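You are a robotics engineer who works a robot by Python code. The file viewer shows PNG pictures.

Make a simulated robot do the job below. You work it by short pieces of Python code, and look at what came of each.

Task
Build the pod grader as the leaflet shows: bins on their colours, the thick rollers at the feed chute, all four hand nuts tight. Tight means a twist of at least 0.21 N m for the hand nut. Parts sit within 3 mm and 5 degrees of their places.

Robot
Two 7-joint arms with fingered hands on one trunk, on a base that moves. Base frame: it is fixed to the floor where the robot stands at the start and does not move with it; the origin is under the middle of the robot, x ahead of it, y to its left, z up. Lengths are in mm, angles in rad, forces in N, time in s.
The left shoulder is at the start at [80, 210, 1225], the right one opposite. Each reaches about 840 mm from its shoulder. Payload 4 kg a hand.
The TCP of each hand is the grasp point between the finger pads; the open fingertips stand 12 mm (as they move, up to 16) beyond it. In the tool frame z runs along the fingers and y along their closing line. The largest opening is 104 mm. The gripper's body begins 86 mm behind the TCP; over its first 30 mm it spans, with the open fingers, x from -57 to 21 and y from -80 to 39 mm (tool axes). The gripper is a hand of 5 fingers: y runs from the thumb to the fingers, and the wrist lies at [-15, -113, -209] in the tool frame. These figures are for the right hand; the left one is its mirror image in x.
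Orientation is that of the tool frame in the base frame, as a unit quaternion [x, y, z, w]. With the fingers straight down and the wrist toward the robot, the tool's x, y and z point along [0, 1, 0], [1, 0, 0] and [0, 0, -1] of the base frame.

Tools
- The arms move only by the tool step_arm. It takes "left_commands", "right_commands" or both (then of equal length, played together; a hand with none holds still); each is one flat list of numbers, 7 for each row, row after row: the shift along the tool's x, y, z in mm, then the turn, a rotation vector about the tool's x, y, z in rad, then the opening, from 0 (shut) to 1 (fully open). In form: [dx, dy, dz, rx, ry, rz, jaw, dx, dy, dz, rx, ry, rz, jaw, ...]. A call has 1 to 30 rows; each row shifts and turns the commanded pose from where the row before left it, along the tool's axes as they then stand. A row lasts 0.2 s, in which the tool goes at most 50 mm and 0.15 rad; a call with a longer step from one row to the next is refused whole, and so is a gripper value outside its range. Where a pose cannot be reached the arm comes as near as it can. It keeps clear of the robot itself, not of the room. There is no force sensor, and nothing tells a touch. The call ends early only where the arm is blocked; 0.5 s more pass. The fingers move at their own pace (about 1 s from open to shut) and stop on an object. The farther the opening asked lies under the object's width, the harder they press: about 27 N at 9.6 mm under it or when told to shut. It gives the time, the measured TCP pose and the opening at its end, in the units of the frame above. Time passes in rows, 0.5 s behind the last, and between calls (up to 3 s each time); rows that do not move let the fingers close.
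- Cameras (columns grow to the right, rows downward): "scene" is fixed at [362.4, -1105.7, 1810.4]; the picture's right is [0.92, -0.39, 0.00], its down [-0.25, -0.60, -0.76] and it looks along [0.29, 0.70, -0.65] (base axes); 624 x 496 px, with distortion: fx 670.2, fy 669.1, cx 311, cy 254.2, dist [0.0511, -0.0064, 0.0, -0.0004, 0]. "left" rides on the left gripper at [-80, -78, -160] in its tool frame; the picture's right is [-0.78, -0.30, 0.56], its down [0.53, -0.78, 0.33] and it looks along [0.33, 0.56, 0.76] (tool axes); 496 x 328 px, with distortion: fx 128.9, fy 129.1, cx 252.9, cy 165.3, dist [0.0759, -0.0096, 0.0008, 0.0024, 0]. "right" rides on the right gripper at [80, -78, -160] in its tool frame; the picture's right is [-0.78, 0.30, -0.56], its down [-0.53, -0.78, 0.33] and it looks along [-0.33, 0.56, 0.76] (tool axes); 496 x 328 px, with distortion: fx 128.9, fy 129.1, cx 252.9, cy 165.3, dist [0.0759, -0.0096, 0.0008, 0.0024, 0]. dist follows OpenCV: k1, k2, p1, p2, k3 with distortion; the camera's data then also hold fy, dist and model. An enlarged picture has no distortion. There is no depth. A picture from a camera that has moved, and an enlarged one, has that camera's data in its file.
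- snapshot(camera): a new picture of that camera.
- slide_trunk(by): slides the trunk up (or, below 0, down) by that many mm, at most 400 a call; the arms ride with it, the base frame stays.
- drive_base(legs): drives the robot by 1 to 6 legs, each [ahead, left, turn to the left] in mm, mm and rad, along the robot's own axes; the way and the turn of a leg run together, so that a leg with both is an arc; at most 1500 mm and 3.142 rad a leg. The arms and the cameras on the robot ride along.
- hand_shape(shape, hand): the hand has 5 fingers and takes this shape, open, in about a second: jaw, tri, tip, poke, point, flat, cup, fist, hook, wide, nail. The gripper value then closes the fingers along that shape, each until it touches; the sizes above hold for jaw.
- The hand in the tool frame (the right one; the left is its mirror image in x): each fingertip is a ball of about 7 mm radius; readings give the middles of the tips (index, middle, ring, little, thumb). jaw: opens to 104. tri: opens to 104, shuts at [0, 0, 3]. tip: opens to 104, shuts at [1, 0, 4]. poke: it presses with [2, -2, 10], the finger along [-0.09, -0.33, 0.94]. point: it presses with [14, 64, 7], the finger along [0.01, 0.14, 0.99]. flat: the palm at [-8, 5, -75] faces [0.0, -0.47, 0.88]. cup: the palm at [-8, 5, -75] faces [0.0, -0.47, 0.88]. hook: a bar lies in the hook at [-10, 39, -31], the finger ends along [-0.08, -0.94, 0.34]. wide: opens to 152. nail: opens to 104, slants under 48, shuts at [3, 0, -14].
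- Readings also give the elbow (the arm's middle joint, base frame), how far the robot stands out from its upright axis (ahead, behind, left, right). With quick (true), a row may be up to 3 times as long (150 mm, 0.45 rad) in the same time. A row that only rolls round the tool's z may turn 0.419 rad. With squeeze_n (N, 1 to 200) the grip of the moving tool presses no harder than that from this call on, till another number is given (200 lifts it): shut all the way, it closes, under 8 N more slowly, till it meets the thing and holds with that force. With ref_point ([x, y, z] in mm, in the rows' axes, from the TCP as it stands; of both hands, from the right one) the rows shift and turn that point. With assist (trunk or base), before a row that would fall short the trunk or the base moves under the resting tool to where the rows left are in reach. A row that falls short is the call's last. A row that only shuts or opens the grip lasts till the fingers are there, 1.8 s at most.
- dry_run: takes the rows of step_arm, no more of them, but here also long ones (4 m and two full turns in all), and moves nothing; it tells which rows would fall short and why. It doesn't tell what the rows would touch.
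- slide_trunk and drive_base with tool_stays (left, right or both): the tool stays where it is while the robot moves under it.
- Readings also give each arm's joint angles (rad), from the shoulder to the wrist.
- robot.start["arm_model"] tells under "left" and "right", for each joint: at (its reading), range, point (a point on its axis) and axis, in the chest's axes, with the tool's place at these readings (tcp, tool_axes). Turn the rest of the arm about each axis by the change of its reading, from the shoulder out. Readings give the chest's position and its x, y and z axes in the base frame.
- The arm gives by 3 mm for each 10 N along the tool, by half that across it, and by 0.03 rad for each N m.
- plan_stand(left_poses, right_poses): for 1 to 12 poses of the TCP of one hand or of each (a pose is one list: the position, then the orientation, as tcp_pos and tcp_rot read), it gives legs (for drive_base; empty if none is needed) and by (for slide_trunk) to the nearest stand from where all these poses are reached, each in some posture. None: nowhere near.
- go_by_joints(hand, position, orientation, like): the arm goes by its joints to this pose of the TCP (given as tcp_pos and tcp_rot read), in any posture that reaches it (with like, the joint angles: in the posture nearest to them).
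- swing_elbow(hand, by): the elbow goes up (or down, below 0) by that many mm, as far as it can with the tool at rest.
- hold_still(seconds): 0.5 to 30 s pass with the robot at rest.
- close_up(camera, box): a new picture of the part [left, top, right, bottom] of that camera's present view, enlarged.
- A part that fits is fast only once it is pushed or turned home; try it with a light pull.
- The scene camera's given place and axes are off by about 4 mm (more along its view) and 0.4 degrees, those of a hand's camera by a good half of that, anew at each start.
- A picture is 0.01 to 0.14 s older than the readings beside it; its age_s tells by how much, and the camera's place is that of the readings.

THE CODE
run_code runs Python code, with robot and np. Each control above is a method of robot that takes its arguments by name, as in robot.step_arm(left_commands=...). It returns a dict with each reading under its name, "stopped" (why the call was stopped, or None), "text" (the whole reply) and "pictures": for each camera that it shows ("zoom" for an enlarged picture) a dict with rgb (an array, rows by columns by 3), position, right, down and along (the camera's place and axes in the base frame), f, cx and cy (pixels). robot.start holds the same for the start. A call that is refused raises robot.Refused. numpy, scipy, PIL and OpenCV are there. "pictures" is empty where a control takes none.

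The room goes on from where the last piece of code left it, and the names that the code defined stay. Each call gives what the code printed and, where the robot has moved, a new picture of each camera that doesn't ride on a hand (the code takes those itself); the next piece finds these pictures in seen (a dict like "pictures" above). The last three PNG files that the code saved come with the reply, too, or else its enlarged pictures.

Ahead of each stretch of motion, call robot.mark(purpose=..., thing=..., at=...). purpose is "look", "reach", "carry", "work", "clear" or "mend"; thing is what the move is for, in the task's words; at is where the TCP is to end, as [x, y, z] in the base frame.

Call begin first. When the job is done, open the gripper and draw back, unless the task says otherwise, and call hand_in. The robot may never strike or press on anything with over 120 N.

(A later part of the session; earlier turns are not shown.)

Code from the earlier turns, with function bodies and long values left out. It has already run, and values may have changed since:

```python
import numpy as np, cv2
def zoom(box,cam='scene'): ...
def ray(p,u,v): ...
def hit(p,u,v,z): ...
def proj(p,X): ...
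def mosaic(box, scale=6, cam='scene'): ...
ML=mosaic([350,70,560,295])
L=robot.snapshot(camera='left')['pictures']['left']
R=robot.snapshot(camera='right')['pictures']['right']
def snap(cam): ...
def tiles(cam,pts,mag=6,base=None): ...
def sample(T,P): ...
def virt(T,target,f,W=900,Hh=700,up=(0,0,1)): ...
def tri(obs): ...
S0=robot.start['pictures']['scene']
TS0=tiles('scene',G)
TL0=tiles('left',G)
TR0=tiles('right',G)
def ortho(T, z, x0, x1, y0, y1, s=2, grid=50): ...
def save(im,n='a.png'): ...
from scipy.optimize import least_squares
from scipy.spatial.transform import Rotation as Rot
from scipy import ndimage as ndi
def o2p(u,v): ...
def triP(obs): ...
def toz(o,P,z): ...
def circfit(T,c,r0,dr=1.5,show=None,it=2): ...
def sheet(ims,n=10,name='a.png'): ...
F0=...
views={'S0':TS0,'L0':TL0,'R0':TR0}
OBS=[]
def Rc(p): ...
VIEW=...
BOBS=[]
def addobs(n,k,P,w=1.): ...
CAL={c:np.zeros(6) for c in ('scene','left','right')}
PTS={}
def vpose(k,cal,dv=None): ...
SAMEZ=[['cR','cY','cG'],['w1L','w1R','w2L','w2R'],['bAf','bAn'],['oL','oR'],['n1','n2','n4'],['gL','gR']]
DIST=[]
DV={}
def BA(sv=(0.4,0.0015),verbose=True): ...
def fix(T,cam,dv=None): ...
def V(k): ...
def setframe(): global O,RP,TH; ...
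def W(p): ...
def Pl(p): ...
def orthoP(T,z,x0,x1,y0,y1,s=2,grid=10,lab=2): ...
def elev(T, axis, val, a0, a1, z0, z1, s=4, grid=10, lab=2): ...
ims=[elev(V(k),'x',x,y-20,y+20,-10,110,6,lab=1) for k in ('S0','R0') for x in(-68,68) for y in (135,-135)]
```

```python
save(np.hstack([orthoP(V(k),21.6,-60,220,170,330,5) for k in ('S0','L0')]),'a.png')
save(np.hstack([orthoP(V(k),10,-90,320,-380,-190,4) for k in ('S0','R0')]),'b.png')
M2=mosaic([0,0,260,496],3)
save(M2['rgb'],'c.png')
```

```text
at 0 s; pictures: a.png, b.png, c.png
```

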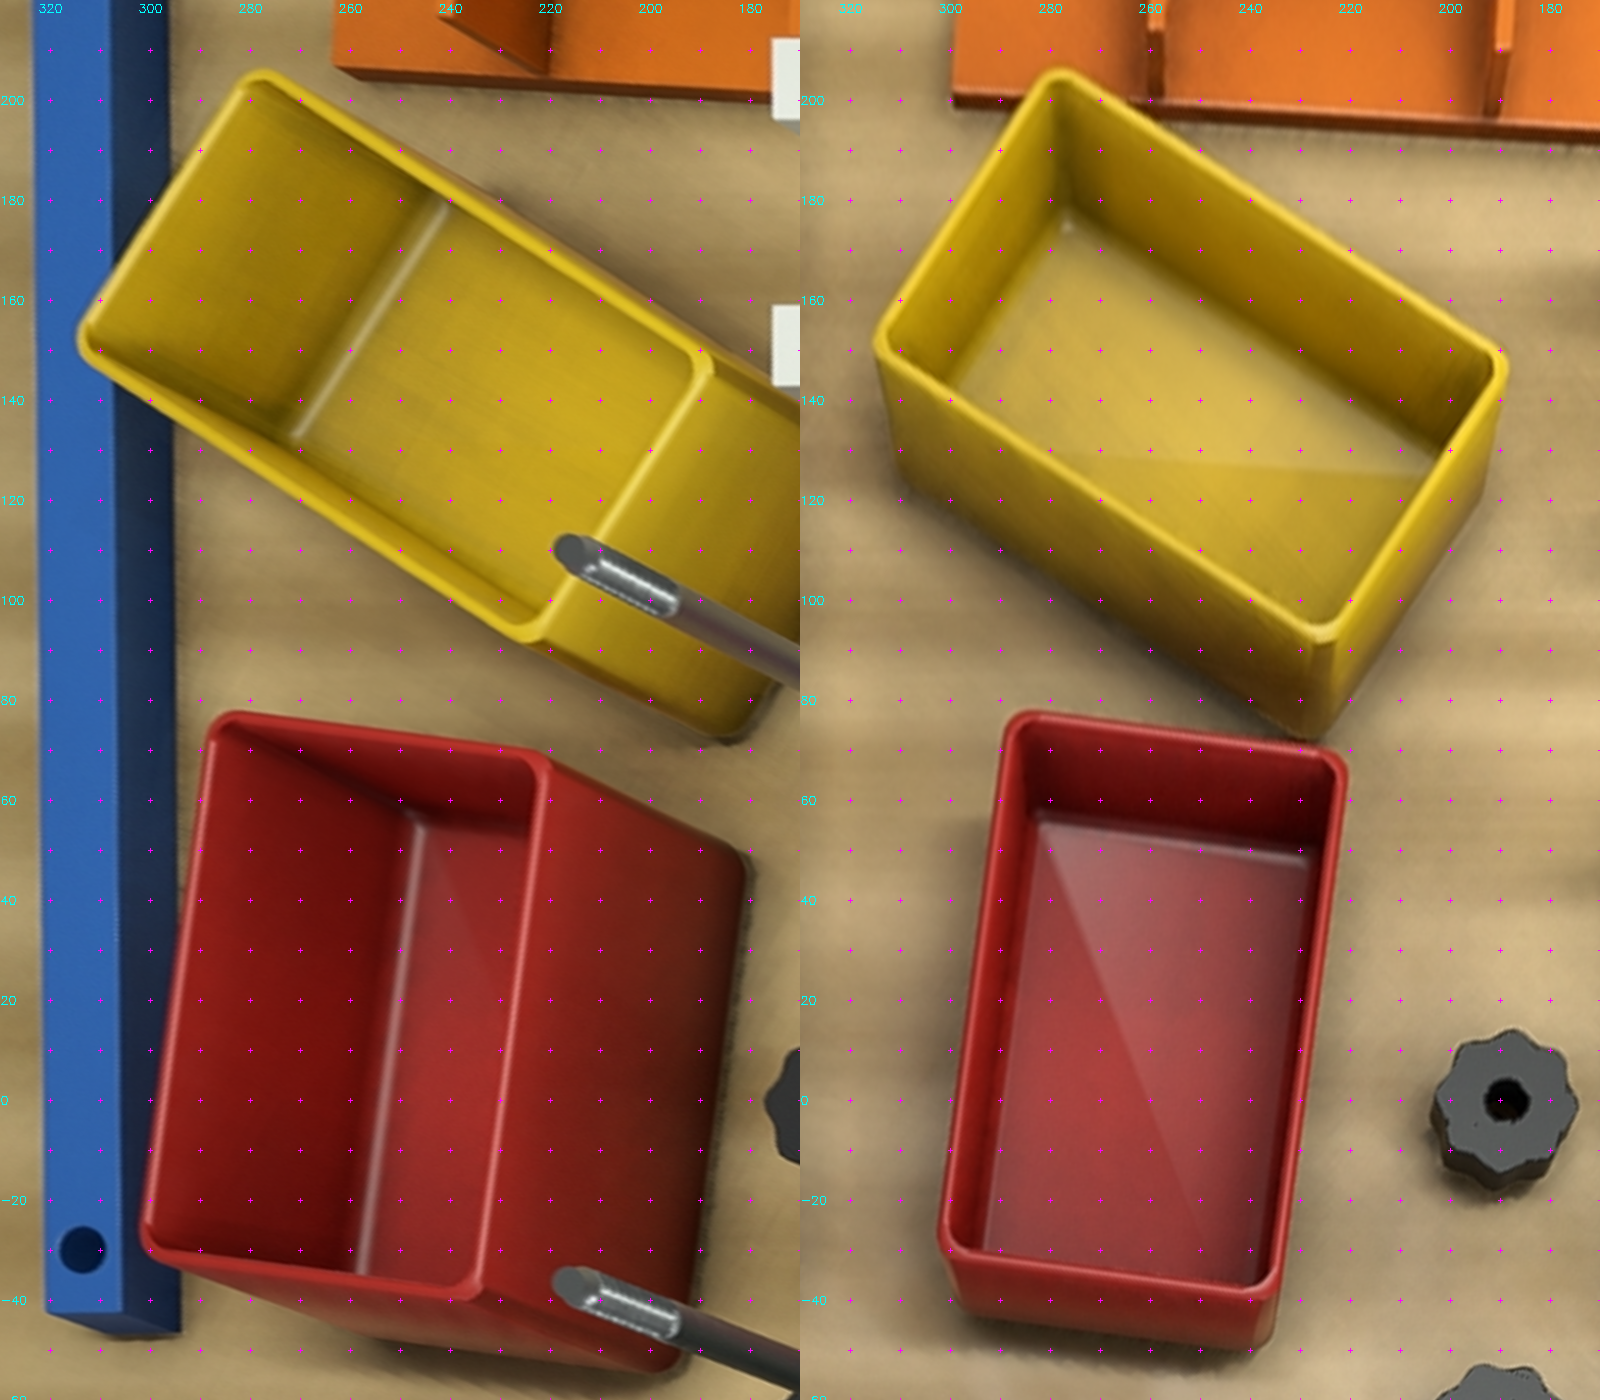

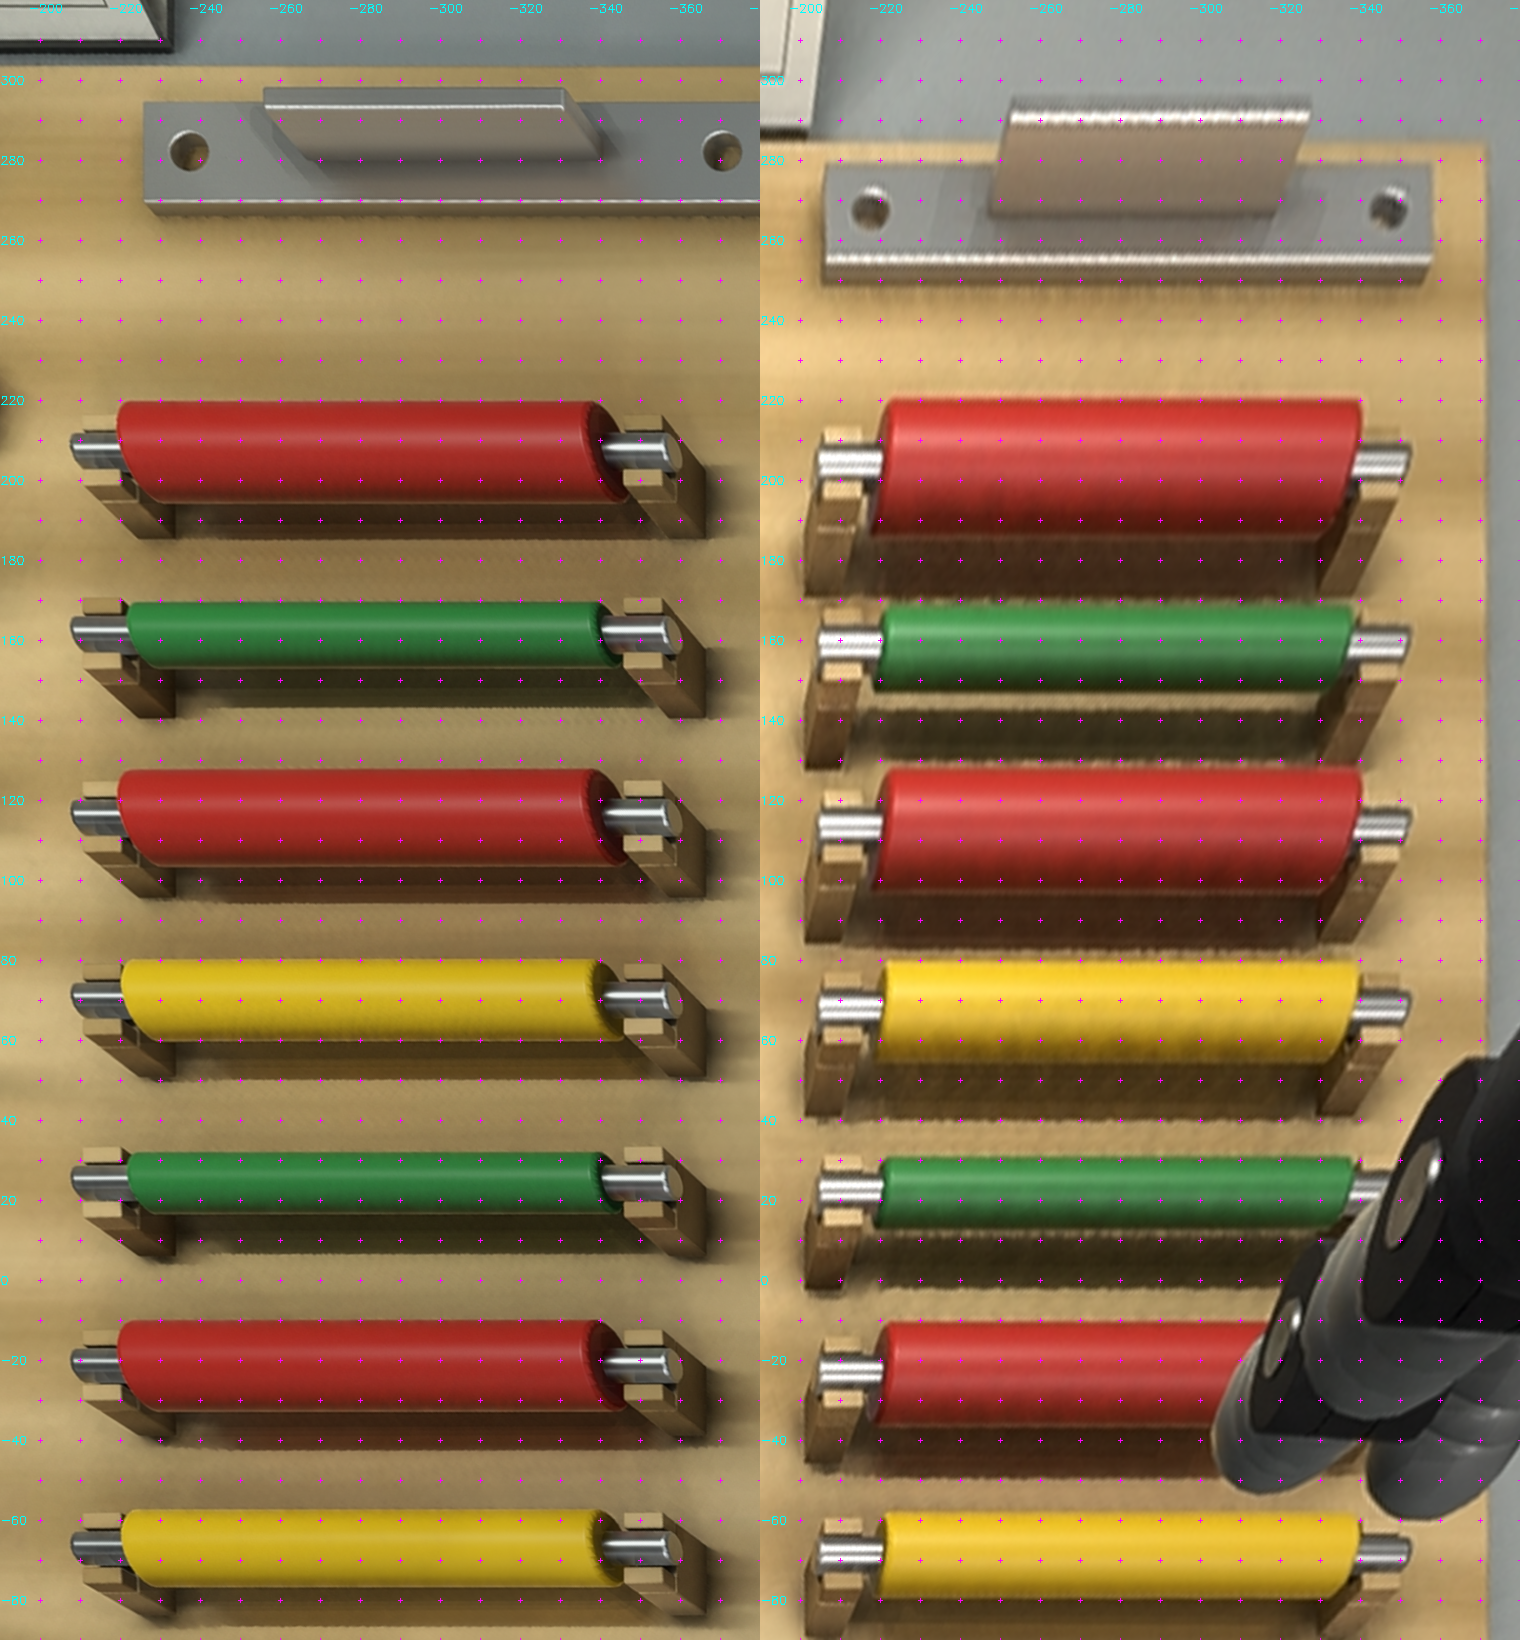

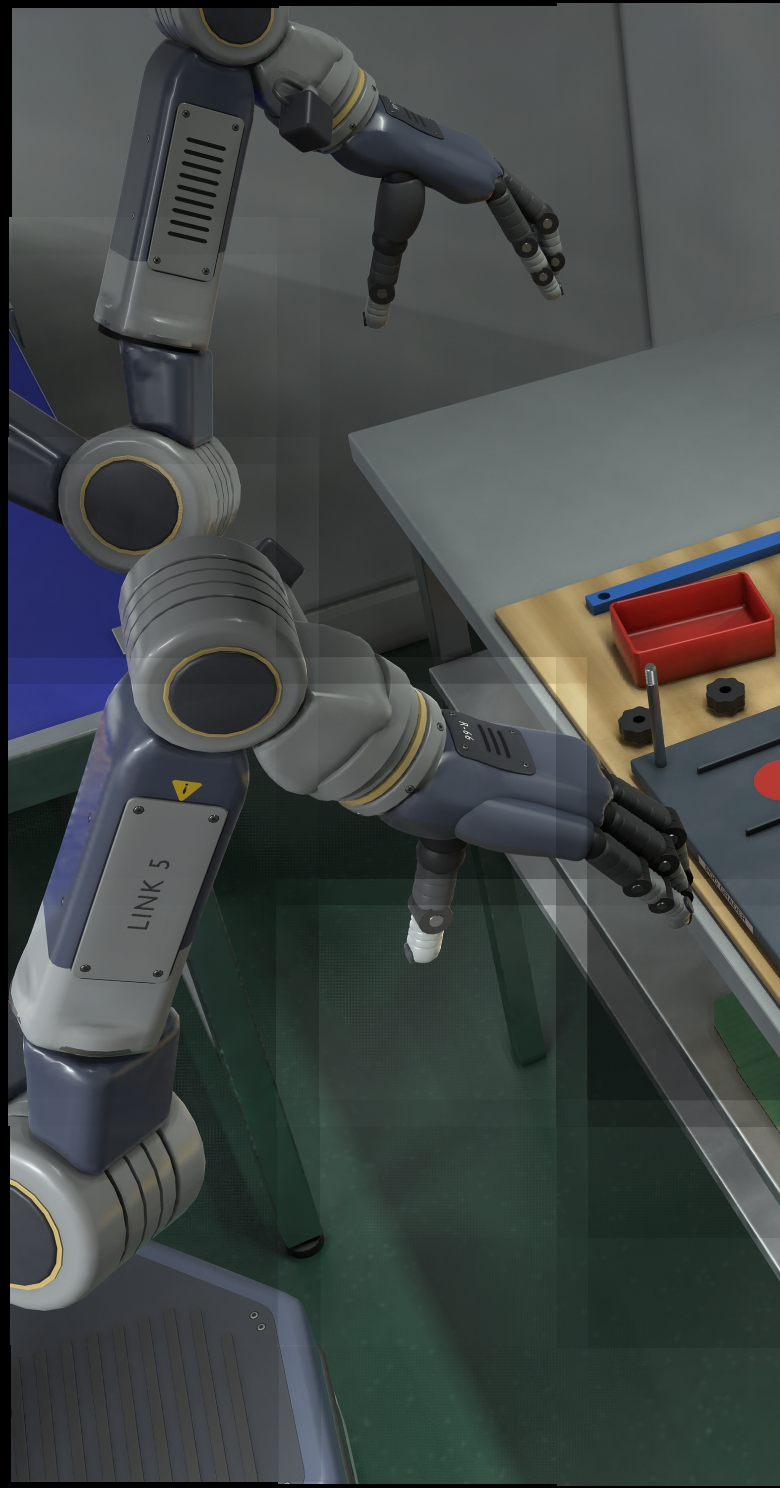

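```python
AM=robot.start['arm_model']
def rv(a,t):
    K=np.array([[0,-a[2],a[1]],[a[2],0,-a[0]],[-a[1],a[0],0]]); return np.eye(3)+np.sin(t)*K+(1-np.cos(t))*K@K
MD={}
for h in AM:
    m=AM[h]; ax=np.array(m['axis']); ax/=np.linalg.norm(ax,axis=1)[:,None]
    U,_,Vv=np.linalg.svd(np.array(m['tool_axes']).T)
    MD[h]=dict(at=np.array(m['at']),ax=ax,pt=np.array(m['point']),tcp=np.array(m['tcp']),R=U@Vv,rng=np.array(m['range']))
def fk(h,q,full=False):
    m=MD[h]; R_=np.eye(3); t=np.zeros(3); ps=[];axs=[]
    for i in range(7):
        ps.append(R_@m['pt'][i]+t); axs.append(R_@m['ax'][i])
        Ri=rv(m['ax'][i],q[i]-m['at'][i]); t=t+R_@(m['pt'][i]-Ri@m['pt'][i]); R_=R_@Ri
    p=R_@m['tcp']+t; R_=R_@m['R']
    return (p,R_,np.array(ps),np.array(axs)) if full else (p,R_)
def ik(h,p,R_,q0,it=60,center=0.3):
    m=MD[h]; q=np.array(q0,float); lo,hi=m['rng'].T; mid=(lo+hi)/2; half=(hi-lo)/2
    for k in range(it):
        pp,RR,ps,axs=fk(h,q,True)
        e=np.r_[(p-pp)/300,Rot.from_matrix(R_@RR.T).as_rotvec()]
        J=np.vstack([np.cross(axs,pp-ps).T/300,axs.T])
        Ji=J.T@np.linalg.inv(J@J.T+1e-3*np.eye(6))
        s=(q-mid)/half; g=-center*s**7 if k<it-8 else 0*s
        dq=Ji@e+(np.eye(7)-Ji@J)@g
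        dq*=min(1,.4/(np.abs(dq).max()+1e-9)); q=np.clip(q+dq,lo,hi)
    pp,RR,ps,axs=fk(h,q,True)
    err=np.linalg.norm(p-pp)+300*Rot.from_matrix(R_@RR.T).magnitude()
    return q,err,np.minimum(q-lo,hi-q).min(),ps
R0=np.array([[0,1,0],[1,0,0],[0,0,-1.]]).T
def Rtool(psi,tilt=0,roll=0):
    # plate-frame orientation: yaw psi (deg), tilt: fingers lean toward tool +y (deg), roll about tool y
    return Rot.from_rotvec([0,0,np.radians(psi)]).as_matrix()@R0@Rot.from_rotvec([-np.radians(tilt),0,0]).as_matrix()@Rot.from_rotvec([0,np.radians(roll),0]).as_matrix()
print(Rtool(0,20))
def test(h,p,psi,base,tilt=0):
    c=np.array([base[0],base[1],1225+base[2]-O[2]])
    best=None
    sg=1 if h=='right' else -1
    for q0 in ([0.5*sg,0.5,-0.5*sg,1.5,0.5*sg,-1.2,0],[0.3*sg,0.3,-1.3*sg,1.5,1.2*sg,-1.,0]):
        q,e,mg,ps=ik(h,np.array(p)-c,Rtool(psi,tilt),q0,40)
        if best is None or (e<2,mg)>(best[1]<2,best[2]): best=(q,e,mg,ps)
    return best
tasks=[('left',(19,261,15),-8),('left',(149,251,15),-32),('left',(149,251,15),58),('left',(0,75,25),0),('left',(0,75,25),-90),('right',(250,-35,15),90),('right',(250,-35,15),0),('right',(0,-75,25),0),
('right',(135,0,35),0),('right',(187,0,35),0),('right',(-68,0,150),0),('left',(-68,0,150),0),('right',(-68,-280,8),0),('right',(208,-280,8),0),('right',(0,96,55),90),('right',(0,-96,55),90),
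('left',(117,349,0),-90),('left',(302,173,5),0),('left',(250,221,5),-93),('right',(298,-291,5),0),('right',(299,-143,0),0),('right',(0,-135,110),90),('left',(-61,187,0),0)]
bases=[(-400,0,0),(-400,0,100),(-450,0,0),(-450,0,100),(-450,0,-60)]
for h,p,psi in tasks:
    print(h,p,psi,' | '.join('%3.0f %.2f'%test(h,p,psi,b)[1:3] for b in bases))
print(Pl([0,0,0]))
M3=cv2.resize(S0['rgb'],None,fx=2,fy=2,interpolation=cv2.INTER_CUBIC)
save((255*(M3/255.)**.6).astype(np.uint8),'a.png')
```

```text
[[ 0.   0.9  0.3]
 [ 1.   0.   0. ]
 [ 0.   0.3 -0.9]]
left (19, 261, 15) -8   0 0.47 |   0 0.74 |   0 0.48 |   0 0.83 |   0 0.35
left (149, 251, 15) -32   0 0.41 |   0 0.68 |   0 0.50 |   0 0.77 |   0 0.39
left (149, 251, 15) 58   0 0.76 |   0 0.92 |   0 0.80 |   0 0.97 |   0 0.72
left (0, 75, 25) 0   0 0.44 |   0 0.70 |   0 0.51 |   0 0.82 |   0 0.44
left (0, 75, 25) -90   0 0.12 |   0 0.29 |   0 0.19 |   0 0.32 |   0 0.27
right (250, -35, 15) 90  87 0.00 | 318 0.00 | 439 0.00 | 157 0.00 | 382 0.00
right (250, -35, 15) 0   0 0.84 |   0 0.76 |   0 0.67 |   0 0.36 |   0 0.76
right (0, -75, 25) 0   0 0.41 |   0 0.70 |   0 0.43 |   0 0.80 |   0 0.33
right (135, 0, 35) 0   0 0.52 |   0 0.77 |   0 0.64 |   0 0.87 |   0 0.54
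right (187, 0, 35) 0   0 0.64 |   0 0.87 |   0 0.76 |   0 0.82 |   0 0.66
right (-68, 0, 150) 0   0 0.35 |   0 0.15 |   0 0.39 |   0 0.21 |   0 0.31
left (-68, 0, 150) 0   0 0.16 |   0 0.21 |   0 0.30 |   0 0.31 |   0 0.27
right (-68, -280, 8) 0   0 0.29 |   0 0.56 |   0 0.42 |   0 0.66 |   0 0.29
right (208, -280, 8) 0   0 0.87 |   0 1.08 |   0 0.96 |   0 0.81 |   0 0.83
right (0, 96, 55) 90   0 0.80 |   0 0.93 |   0 0.80 |   0 0.94 |   0 0.73
right (0, -96, 55) 90   0 0.64 |   0 0.68 |   0 0.64 |   0 0.70 |   0 0.61
left (117, 349, 0) -90   0 0.12 |   0 0.30 |   0 0.21 | 284 0.00 |   0 0.10
left (302, 173, 5) 0   0 0.81 |   0 0.53 |   0 0.38 |  31 0.16 |   0 0.50
left (250, 221, 5) -93 311 0.00 | 451 0.00 | 520 0.00 | 466 0.00 | 469 0.00
right (298, -291, 5) 0   0 0.78 |   0 0.49 |   0 0.33 | 101 0.16 |   0 0.46
right (299, -143, 0) 0   0 0.81 |   0 0.52 |   0 0.38 |  21 0.05 |   0 0.51
right (0, -135, 110) 90   0 0.60 |   0 0.63 |   0 0.58 |   0 0.63 |   0 0.54
left (-61, 187, 0) 0   0 0.26 |   0 0.54 |   0 0.40 |   0 0.66 |   0 0.29
[-660.2  257.4 -873.1]
at 0 s; pictures: a.png
```

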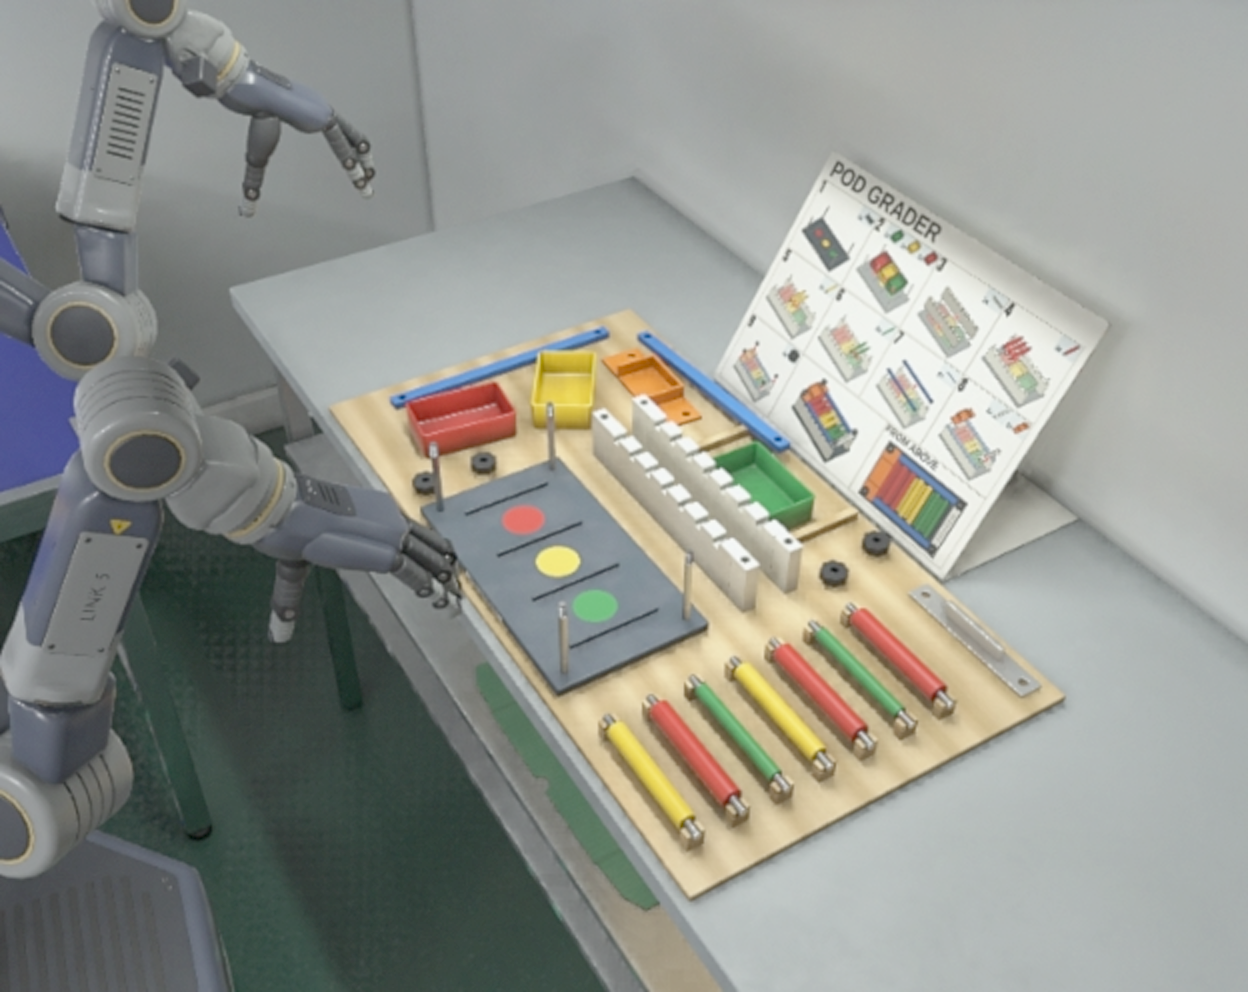

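```python
# leaflet corners (scene + left/right)
S0f=fix([S0],'scene')[0];Lf=fix([L],'left')[0];Rf=fix([R],'right')[0]
MLf=fix([ML],'scene')[0]
print('leaf bottom', Pl(hit(MLf,38,717,O[2]-18)),Pl(hit(MLf,727,1325,O[2]-18)))
X,e=tri([(MLf,397,35),(Lf,224,61)]);print('top L',Pl(X),e)
X,e=tri([(MLf,1222,555),(Rf,292,20.5)]);print('top R',Pl(X),e)
# base corner
for z in (150,200,250,300,350):
    print(z,hit(S0f,101,434,z),hit(Lf,376,266,z),hit(Lf,419,260,z),hit(Rf,97,234,z),hit(Rf,48,222,z))
save(np.vstack([orthoP(V(k),21.6,190,345,-200,120,4.5) for k in ('S0','L0')]),'a.png')
save(np.vstack([orthoP(V(k),-9.4,195,345,100,340,5) for k in ('S0','L0')]),'b.png')
Gb=np.array([[x,y,z] for x in np.arange(150,700,40) for y in np.arange(-500,400,40) for z in (0,300)])
TLb=tiles('left',Gb,3)
save(virt(TLb,[400,-100,250],500,1000,800,up=(1,0,0))['rgb'],'c.png')
```

```text
leaf bottom [330.7 205.1 -18. ] [ 332.2 -212.7  -18. ]
top L [483.3 208.4 240.8] [1.4, 1.4]
top R [ 475.3 -217.   247.8] [0.0, 0.0]
150 [247.7 165.5 150. ] [268.3  97.9 150. ] [258.5 -83.7 150. ] [ 265.6 -113.   150. ] [262.5  66.1 150. ]
200 [251.1 127.2 200. ] [277.   96.6 200. ] [267.6 -77.1 200. ] [ 270.6 -121.7  200. ] [267.6  49.3 200. ]
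250 [254.5  88.9 250. ] [285.7  95.4 250. ] [276.7 -70.6 250. ] [ 275.7 -130.5  250. ] [272.8  32.6 250. ]
300 [258.   50.6 300. ] [294.4  94.2 300. ] [285.8 -64.1 300. ] [ 280.7 -139.2  300. ] [278.   15.8 300. ]
350 [261.4  12.3 350. ] [303.1  92.9 350. ] [295.  -57.6 350. ] [ 285.7 -148.   350. ] [283.2  -1.  350. ]
at 0 s; pictures: a.png, b.png, c.png
```

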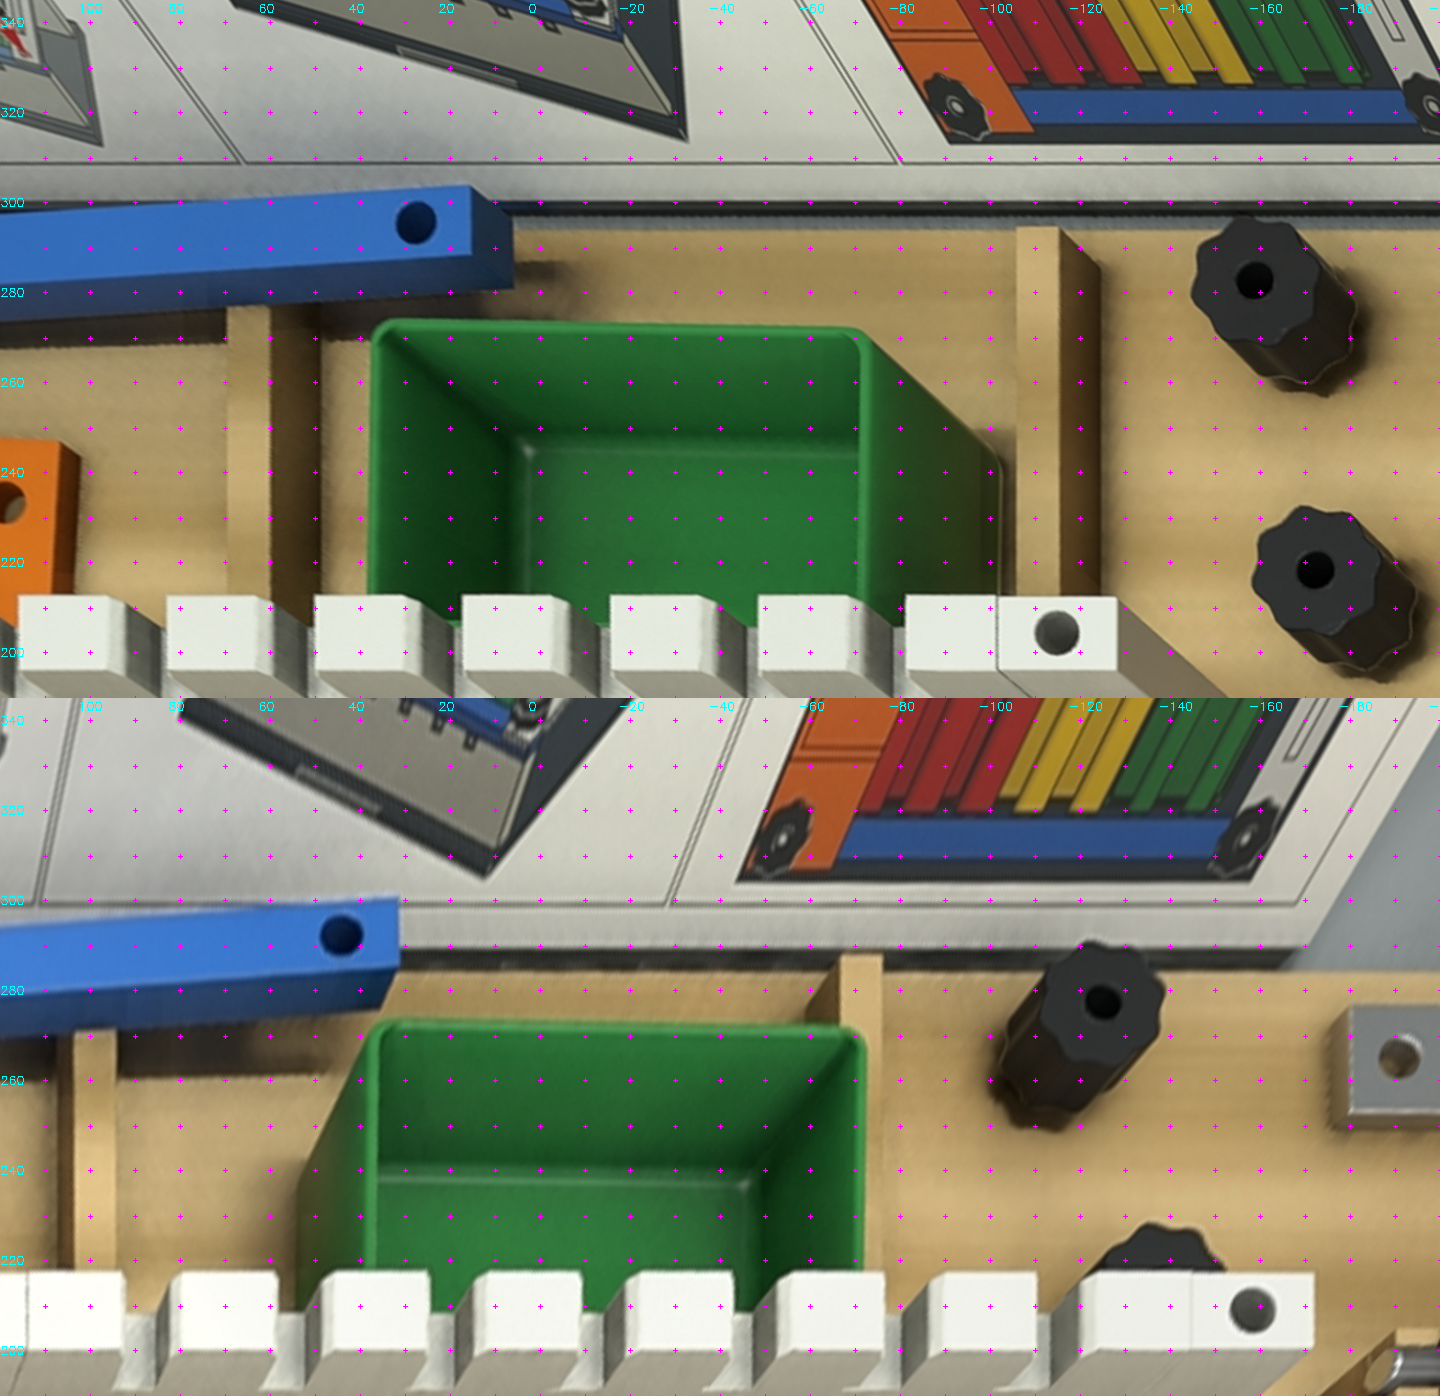

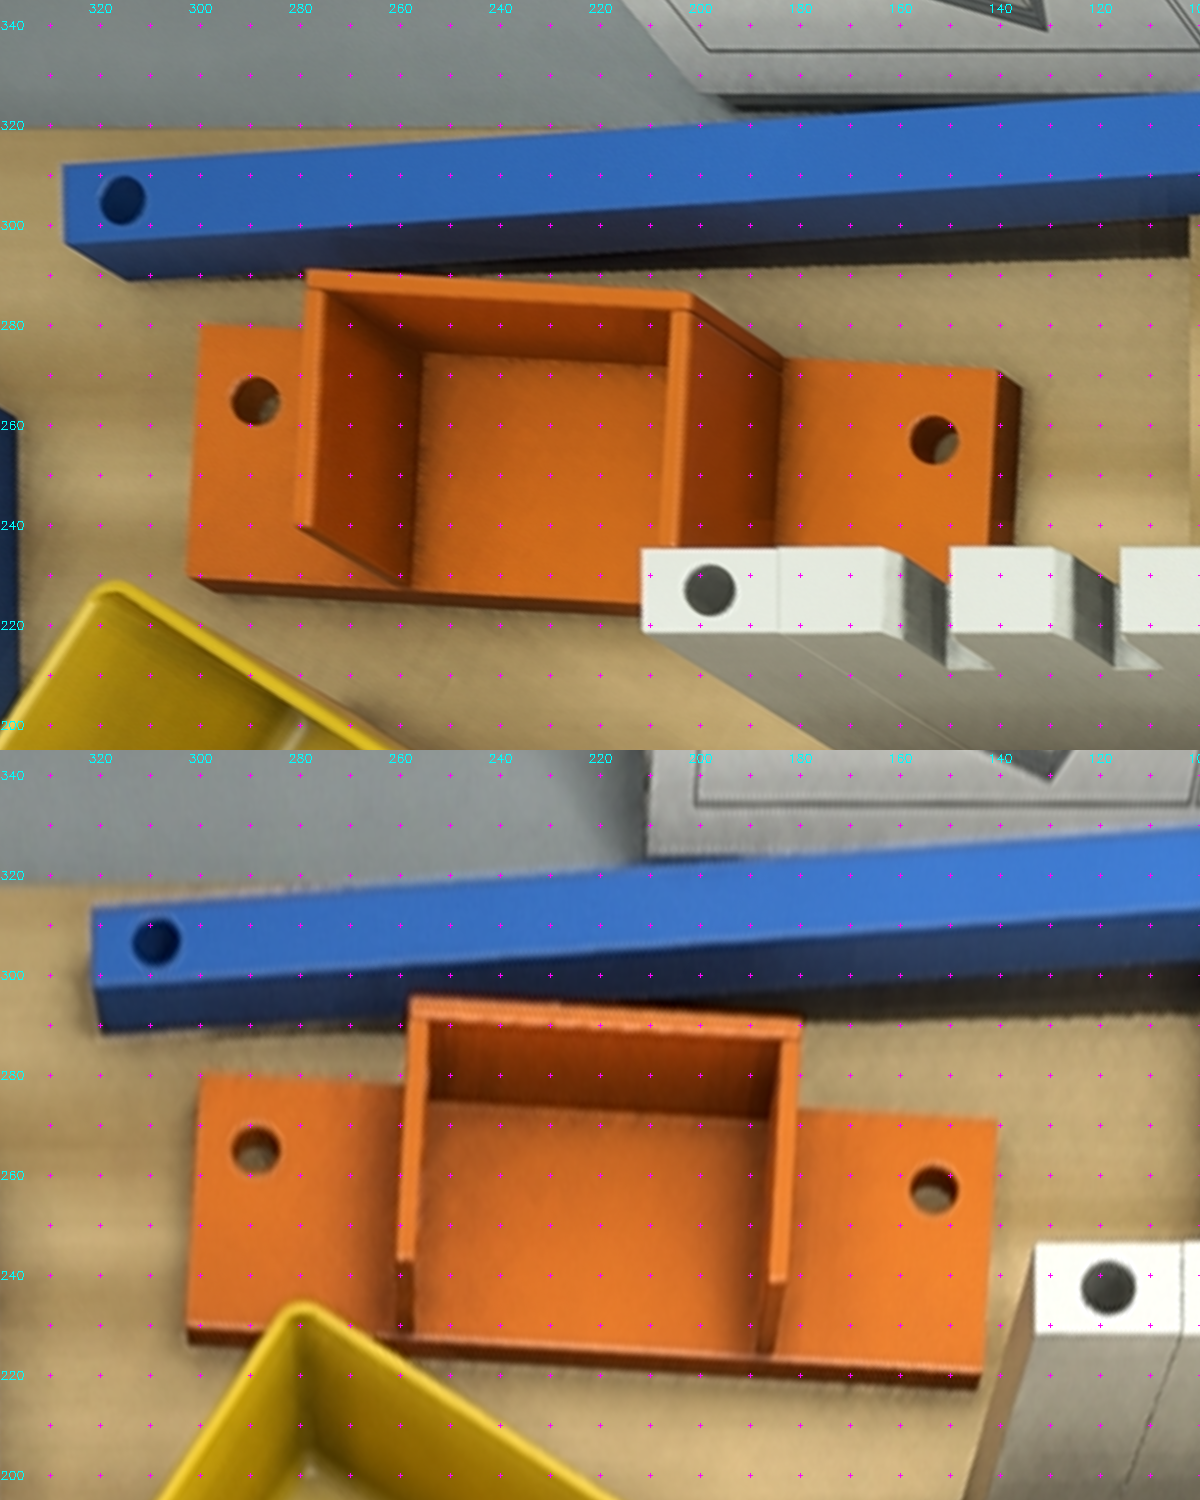

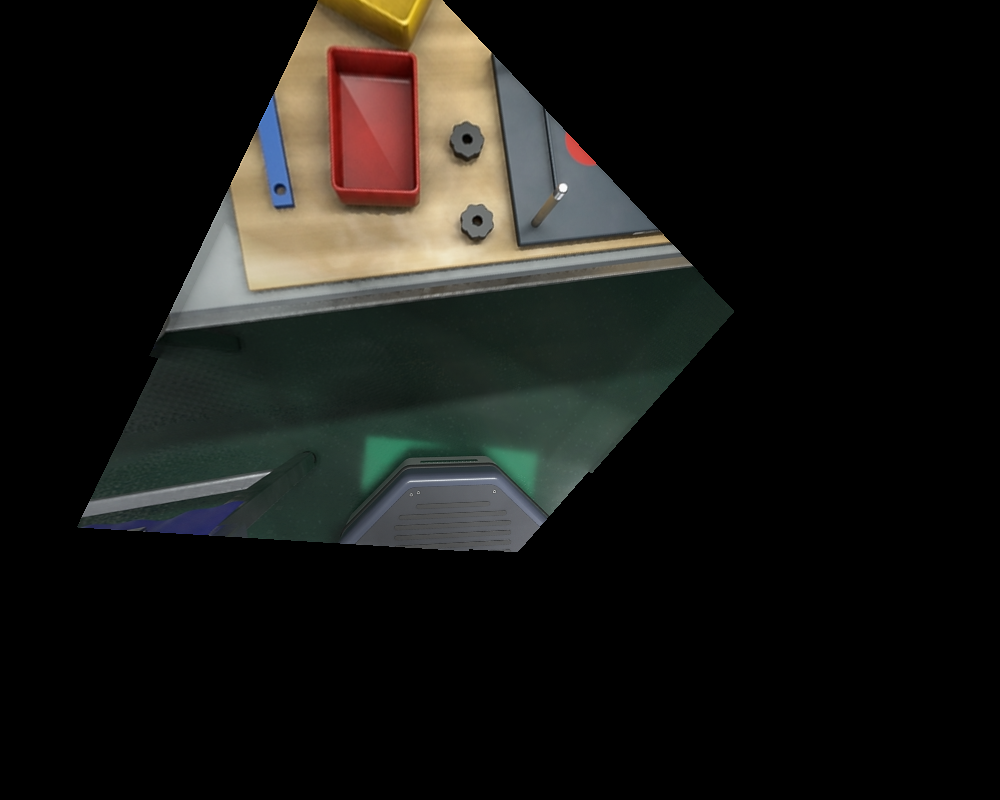

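```python
ST=dict(robot.start)
def upd(r):
    global ST
    ST={**ST,**{k:v for k,v in r.items() if k!='pictures'}}
    if r.get('stopped'): print('STOPPED:',r['stopped'])
    return r
def pose(h):  # plate frame
    return Pl(ST[h+'_tcp_pos']), RP.T@Rot.from_quat(ST[h+'_tcp_rot']).as_matrix()
def mark(purpose,thing,p): robot.mark(purpose=purpose,thing=thing,at=[round(float(a),1) for a in W(p)])
tgt=W([-400,5,0])[:2]-np.array(ST['robot x, y, heading'][:2]); th=TH-ST['robot x, y, heading'][2]
Vm=np.array([[np.sin(th)/th,-(1-np.cos(th))/th],[(1-np.cos(th))/th,np.sin(th)/th]])
leg=np.linalg.solve(Vm,tgt); print(leg,th)
mark('reach','green bin',[239,-18,12])
r=upd(robot.drive_base(legs=[[float(leg[0]),float(leg[1]),float(th)]]))
print(r['text'])
print(pose('left')[0],pose('right')[0],Pl(ST['chest position']))
```

```text
[ 277.2 -231.9] 0.14771247295923284
time: 2.2
left_tcp_pos: [814.7, 16.6, 1158.2]
left_tcp_rot: [0.653, 0.758, 0.0, -0.003]
left_finger_gap: 103.5
left_shape: jaw
left_fingertips: [[-5.5, 58.4, 3.0], [11.3, 59.4, 4.2], [28.2, 60.7, -0.2], [42.7, 57.0, -18.9], [-0.3, -58.9, 1.8]]
left_joint angles: [-0.48, 1.225, 0.463, 1.639, -0.593, -2.023, -0.321]
left_elbow: [602.9, -91.1, 1107.1]
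right_tcp_pos: [806.0, -528.3, 1106.5]
right_tcp_rot: [0.652, 0.758, -0.001, -0.003]
right_finger_gap: 103.7
right_shape: jaw
right_fingertips: [[5.7, 57.9, 3.2], [-10.8, 59.0, 4.4], [-28.8, 59.7, 0.3], [-43.3, 57.1, -18.7], [-0.4, -58.7, 2.4]]
right_joint angles: [0.948, 0.998, -0.386, 1.827, 0.782, -2.021, -0.01]
right_elbow: [568.4, -585.3, 1045.9]
trunk travel left (down, up): [-600.0, 240.0]
robot x, y, heading: [295.4, -214.3, 0.149]
stands out: [625.0, 270.0, 293.0, 484.0]
chest position: [302.3, -215.4, 1224.6]
chest axes: [[0.989, 0.1478, -0.0058], [-0.1478, 0.989, 0.0036], [0.0063, -0.0027, 1.0]]
[148.2 154.8 285.1] [  59.9 -383.   233.4] [-392.6    0.2  351.5]
at 2 s; pictures: scene
```

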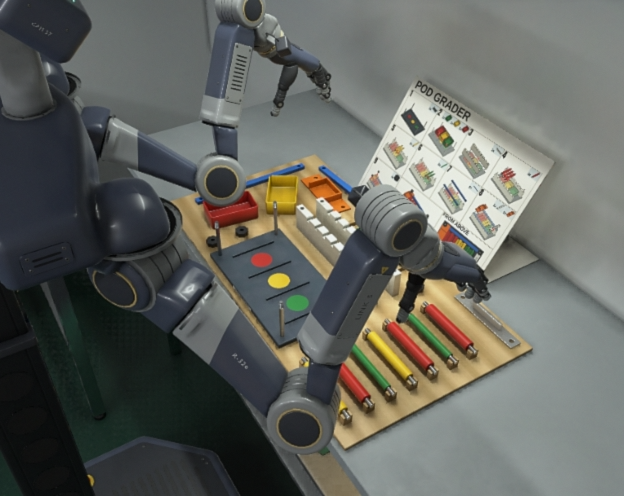

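```python
def grid3(x0,x1,y0,y1,zs=(-12,60),st=20): return W([[x,y,z] for x in np.arange(x0,x1+1,st) for y in np.arange(y0,y1+1,st) for z in zs])
NV=[0]
def take(cam,G_,mag=6):
    NV[0]+=1; k=cam[0].upper()+str(NV[0]); T=tiles(cam,G_,mag)
    views[k]=T; VIEW[k]=dict(cam=cam,o=np.array(T[0]['position'],float),R=Rc(T[0])); return k
GA=grid3(-90,320,-370,370)
kl=take('left',GA);kr=take('right',GA);print(kl,kr,len(views[kl]),len(views[kr]))
save(orthoP(V(kl),0,-110,340,-390,390,2,50,1),'a.png');save(orthoP(V(kr),0,-110,340,-390,390,2,50,1),'b.png')
def rel_rows(p0,R_0,poses,jaws):
    rows=[];p,R_=p0,R_0
    for (q,Q),j in zip(poses,jaws):
        rows+=list(R_.T@(q-p))+list(Rot.from_matrix(R_.T@Q).as_rotvec())+[j]; p,R_=q,Q
    return [float(a) for a in rows]
p,R_=pose('left')
r=robot.dry_run(left_commands=rel_rows(p,R_,[(np.array([229,-18,100.]),Rtool(-91,0,15)),(np.array([229,-18,12.]),Rtool(-91,0,15))],[1,1]))
print(r); print(Rtool(-91,0,15).round(2))
```

```text
L1 R2 28 33
{'stopped': None, 'text': 'every row is in reach\nleft fingertips at the last pose, as now bent (base frame): [[920.0, -200.0, 883.0], [937.0, -198.0, 887.0], [952.0, -197.0, 895.0], [962.0, -193.0, 917.0], [911.0, -83.0, 886.0]]', 'every row is in reach': '', 'left fingertips at the last pose, as now bent (base frame)': [[920.0, -200.0, 883.0], [937.0, -198.0, 887.0], [952.0, -197.0, 895.0], [962.0, -193.0, 917.0], [911.0, -83.0, 886.0]], 'pictures': {}}
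[[ 1.  -0.   0.3]
 [-0.  -1.  -0. ]
 [ 0.3  0.  -1. ]]
at 2 s; pictures: scene, a.png, b.png
```

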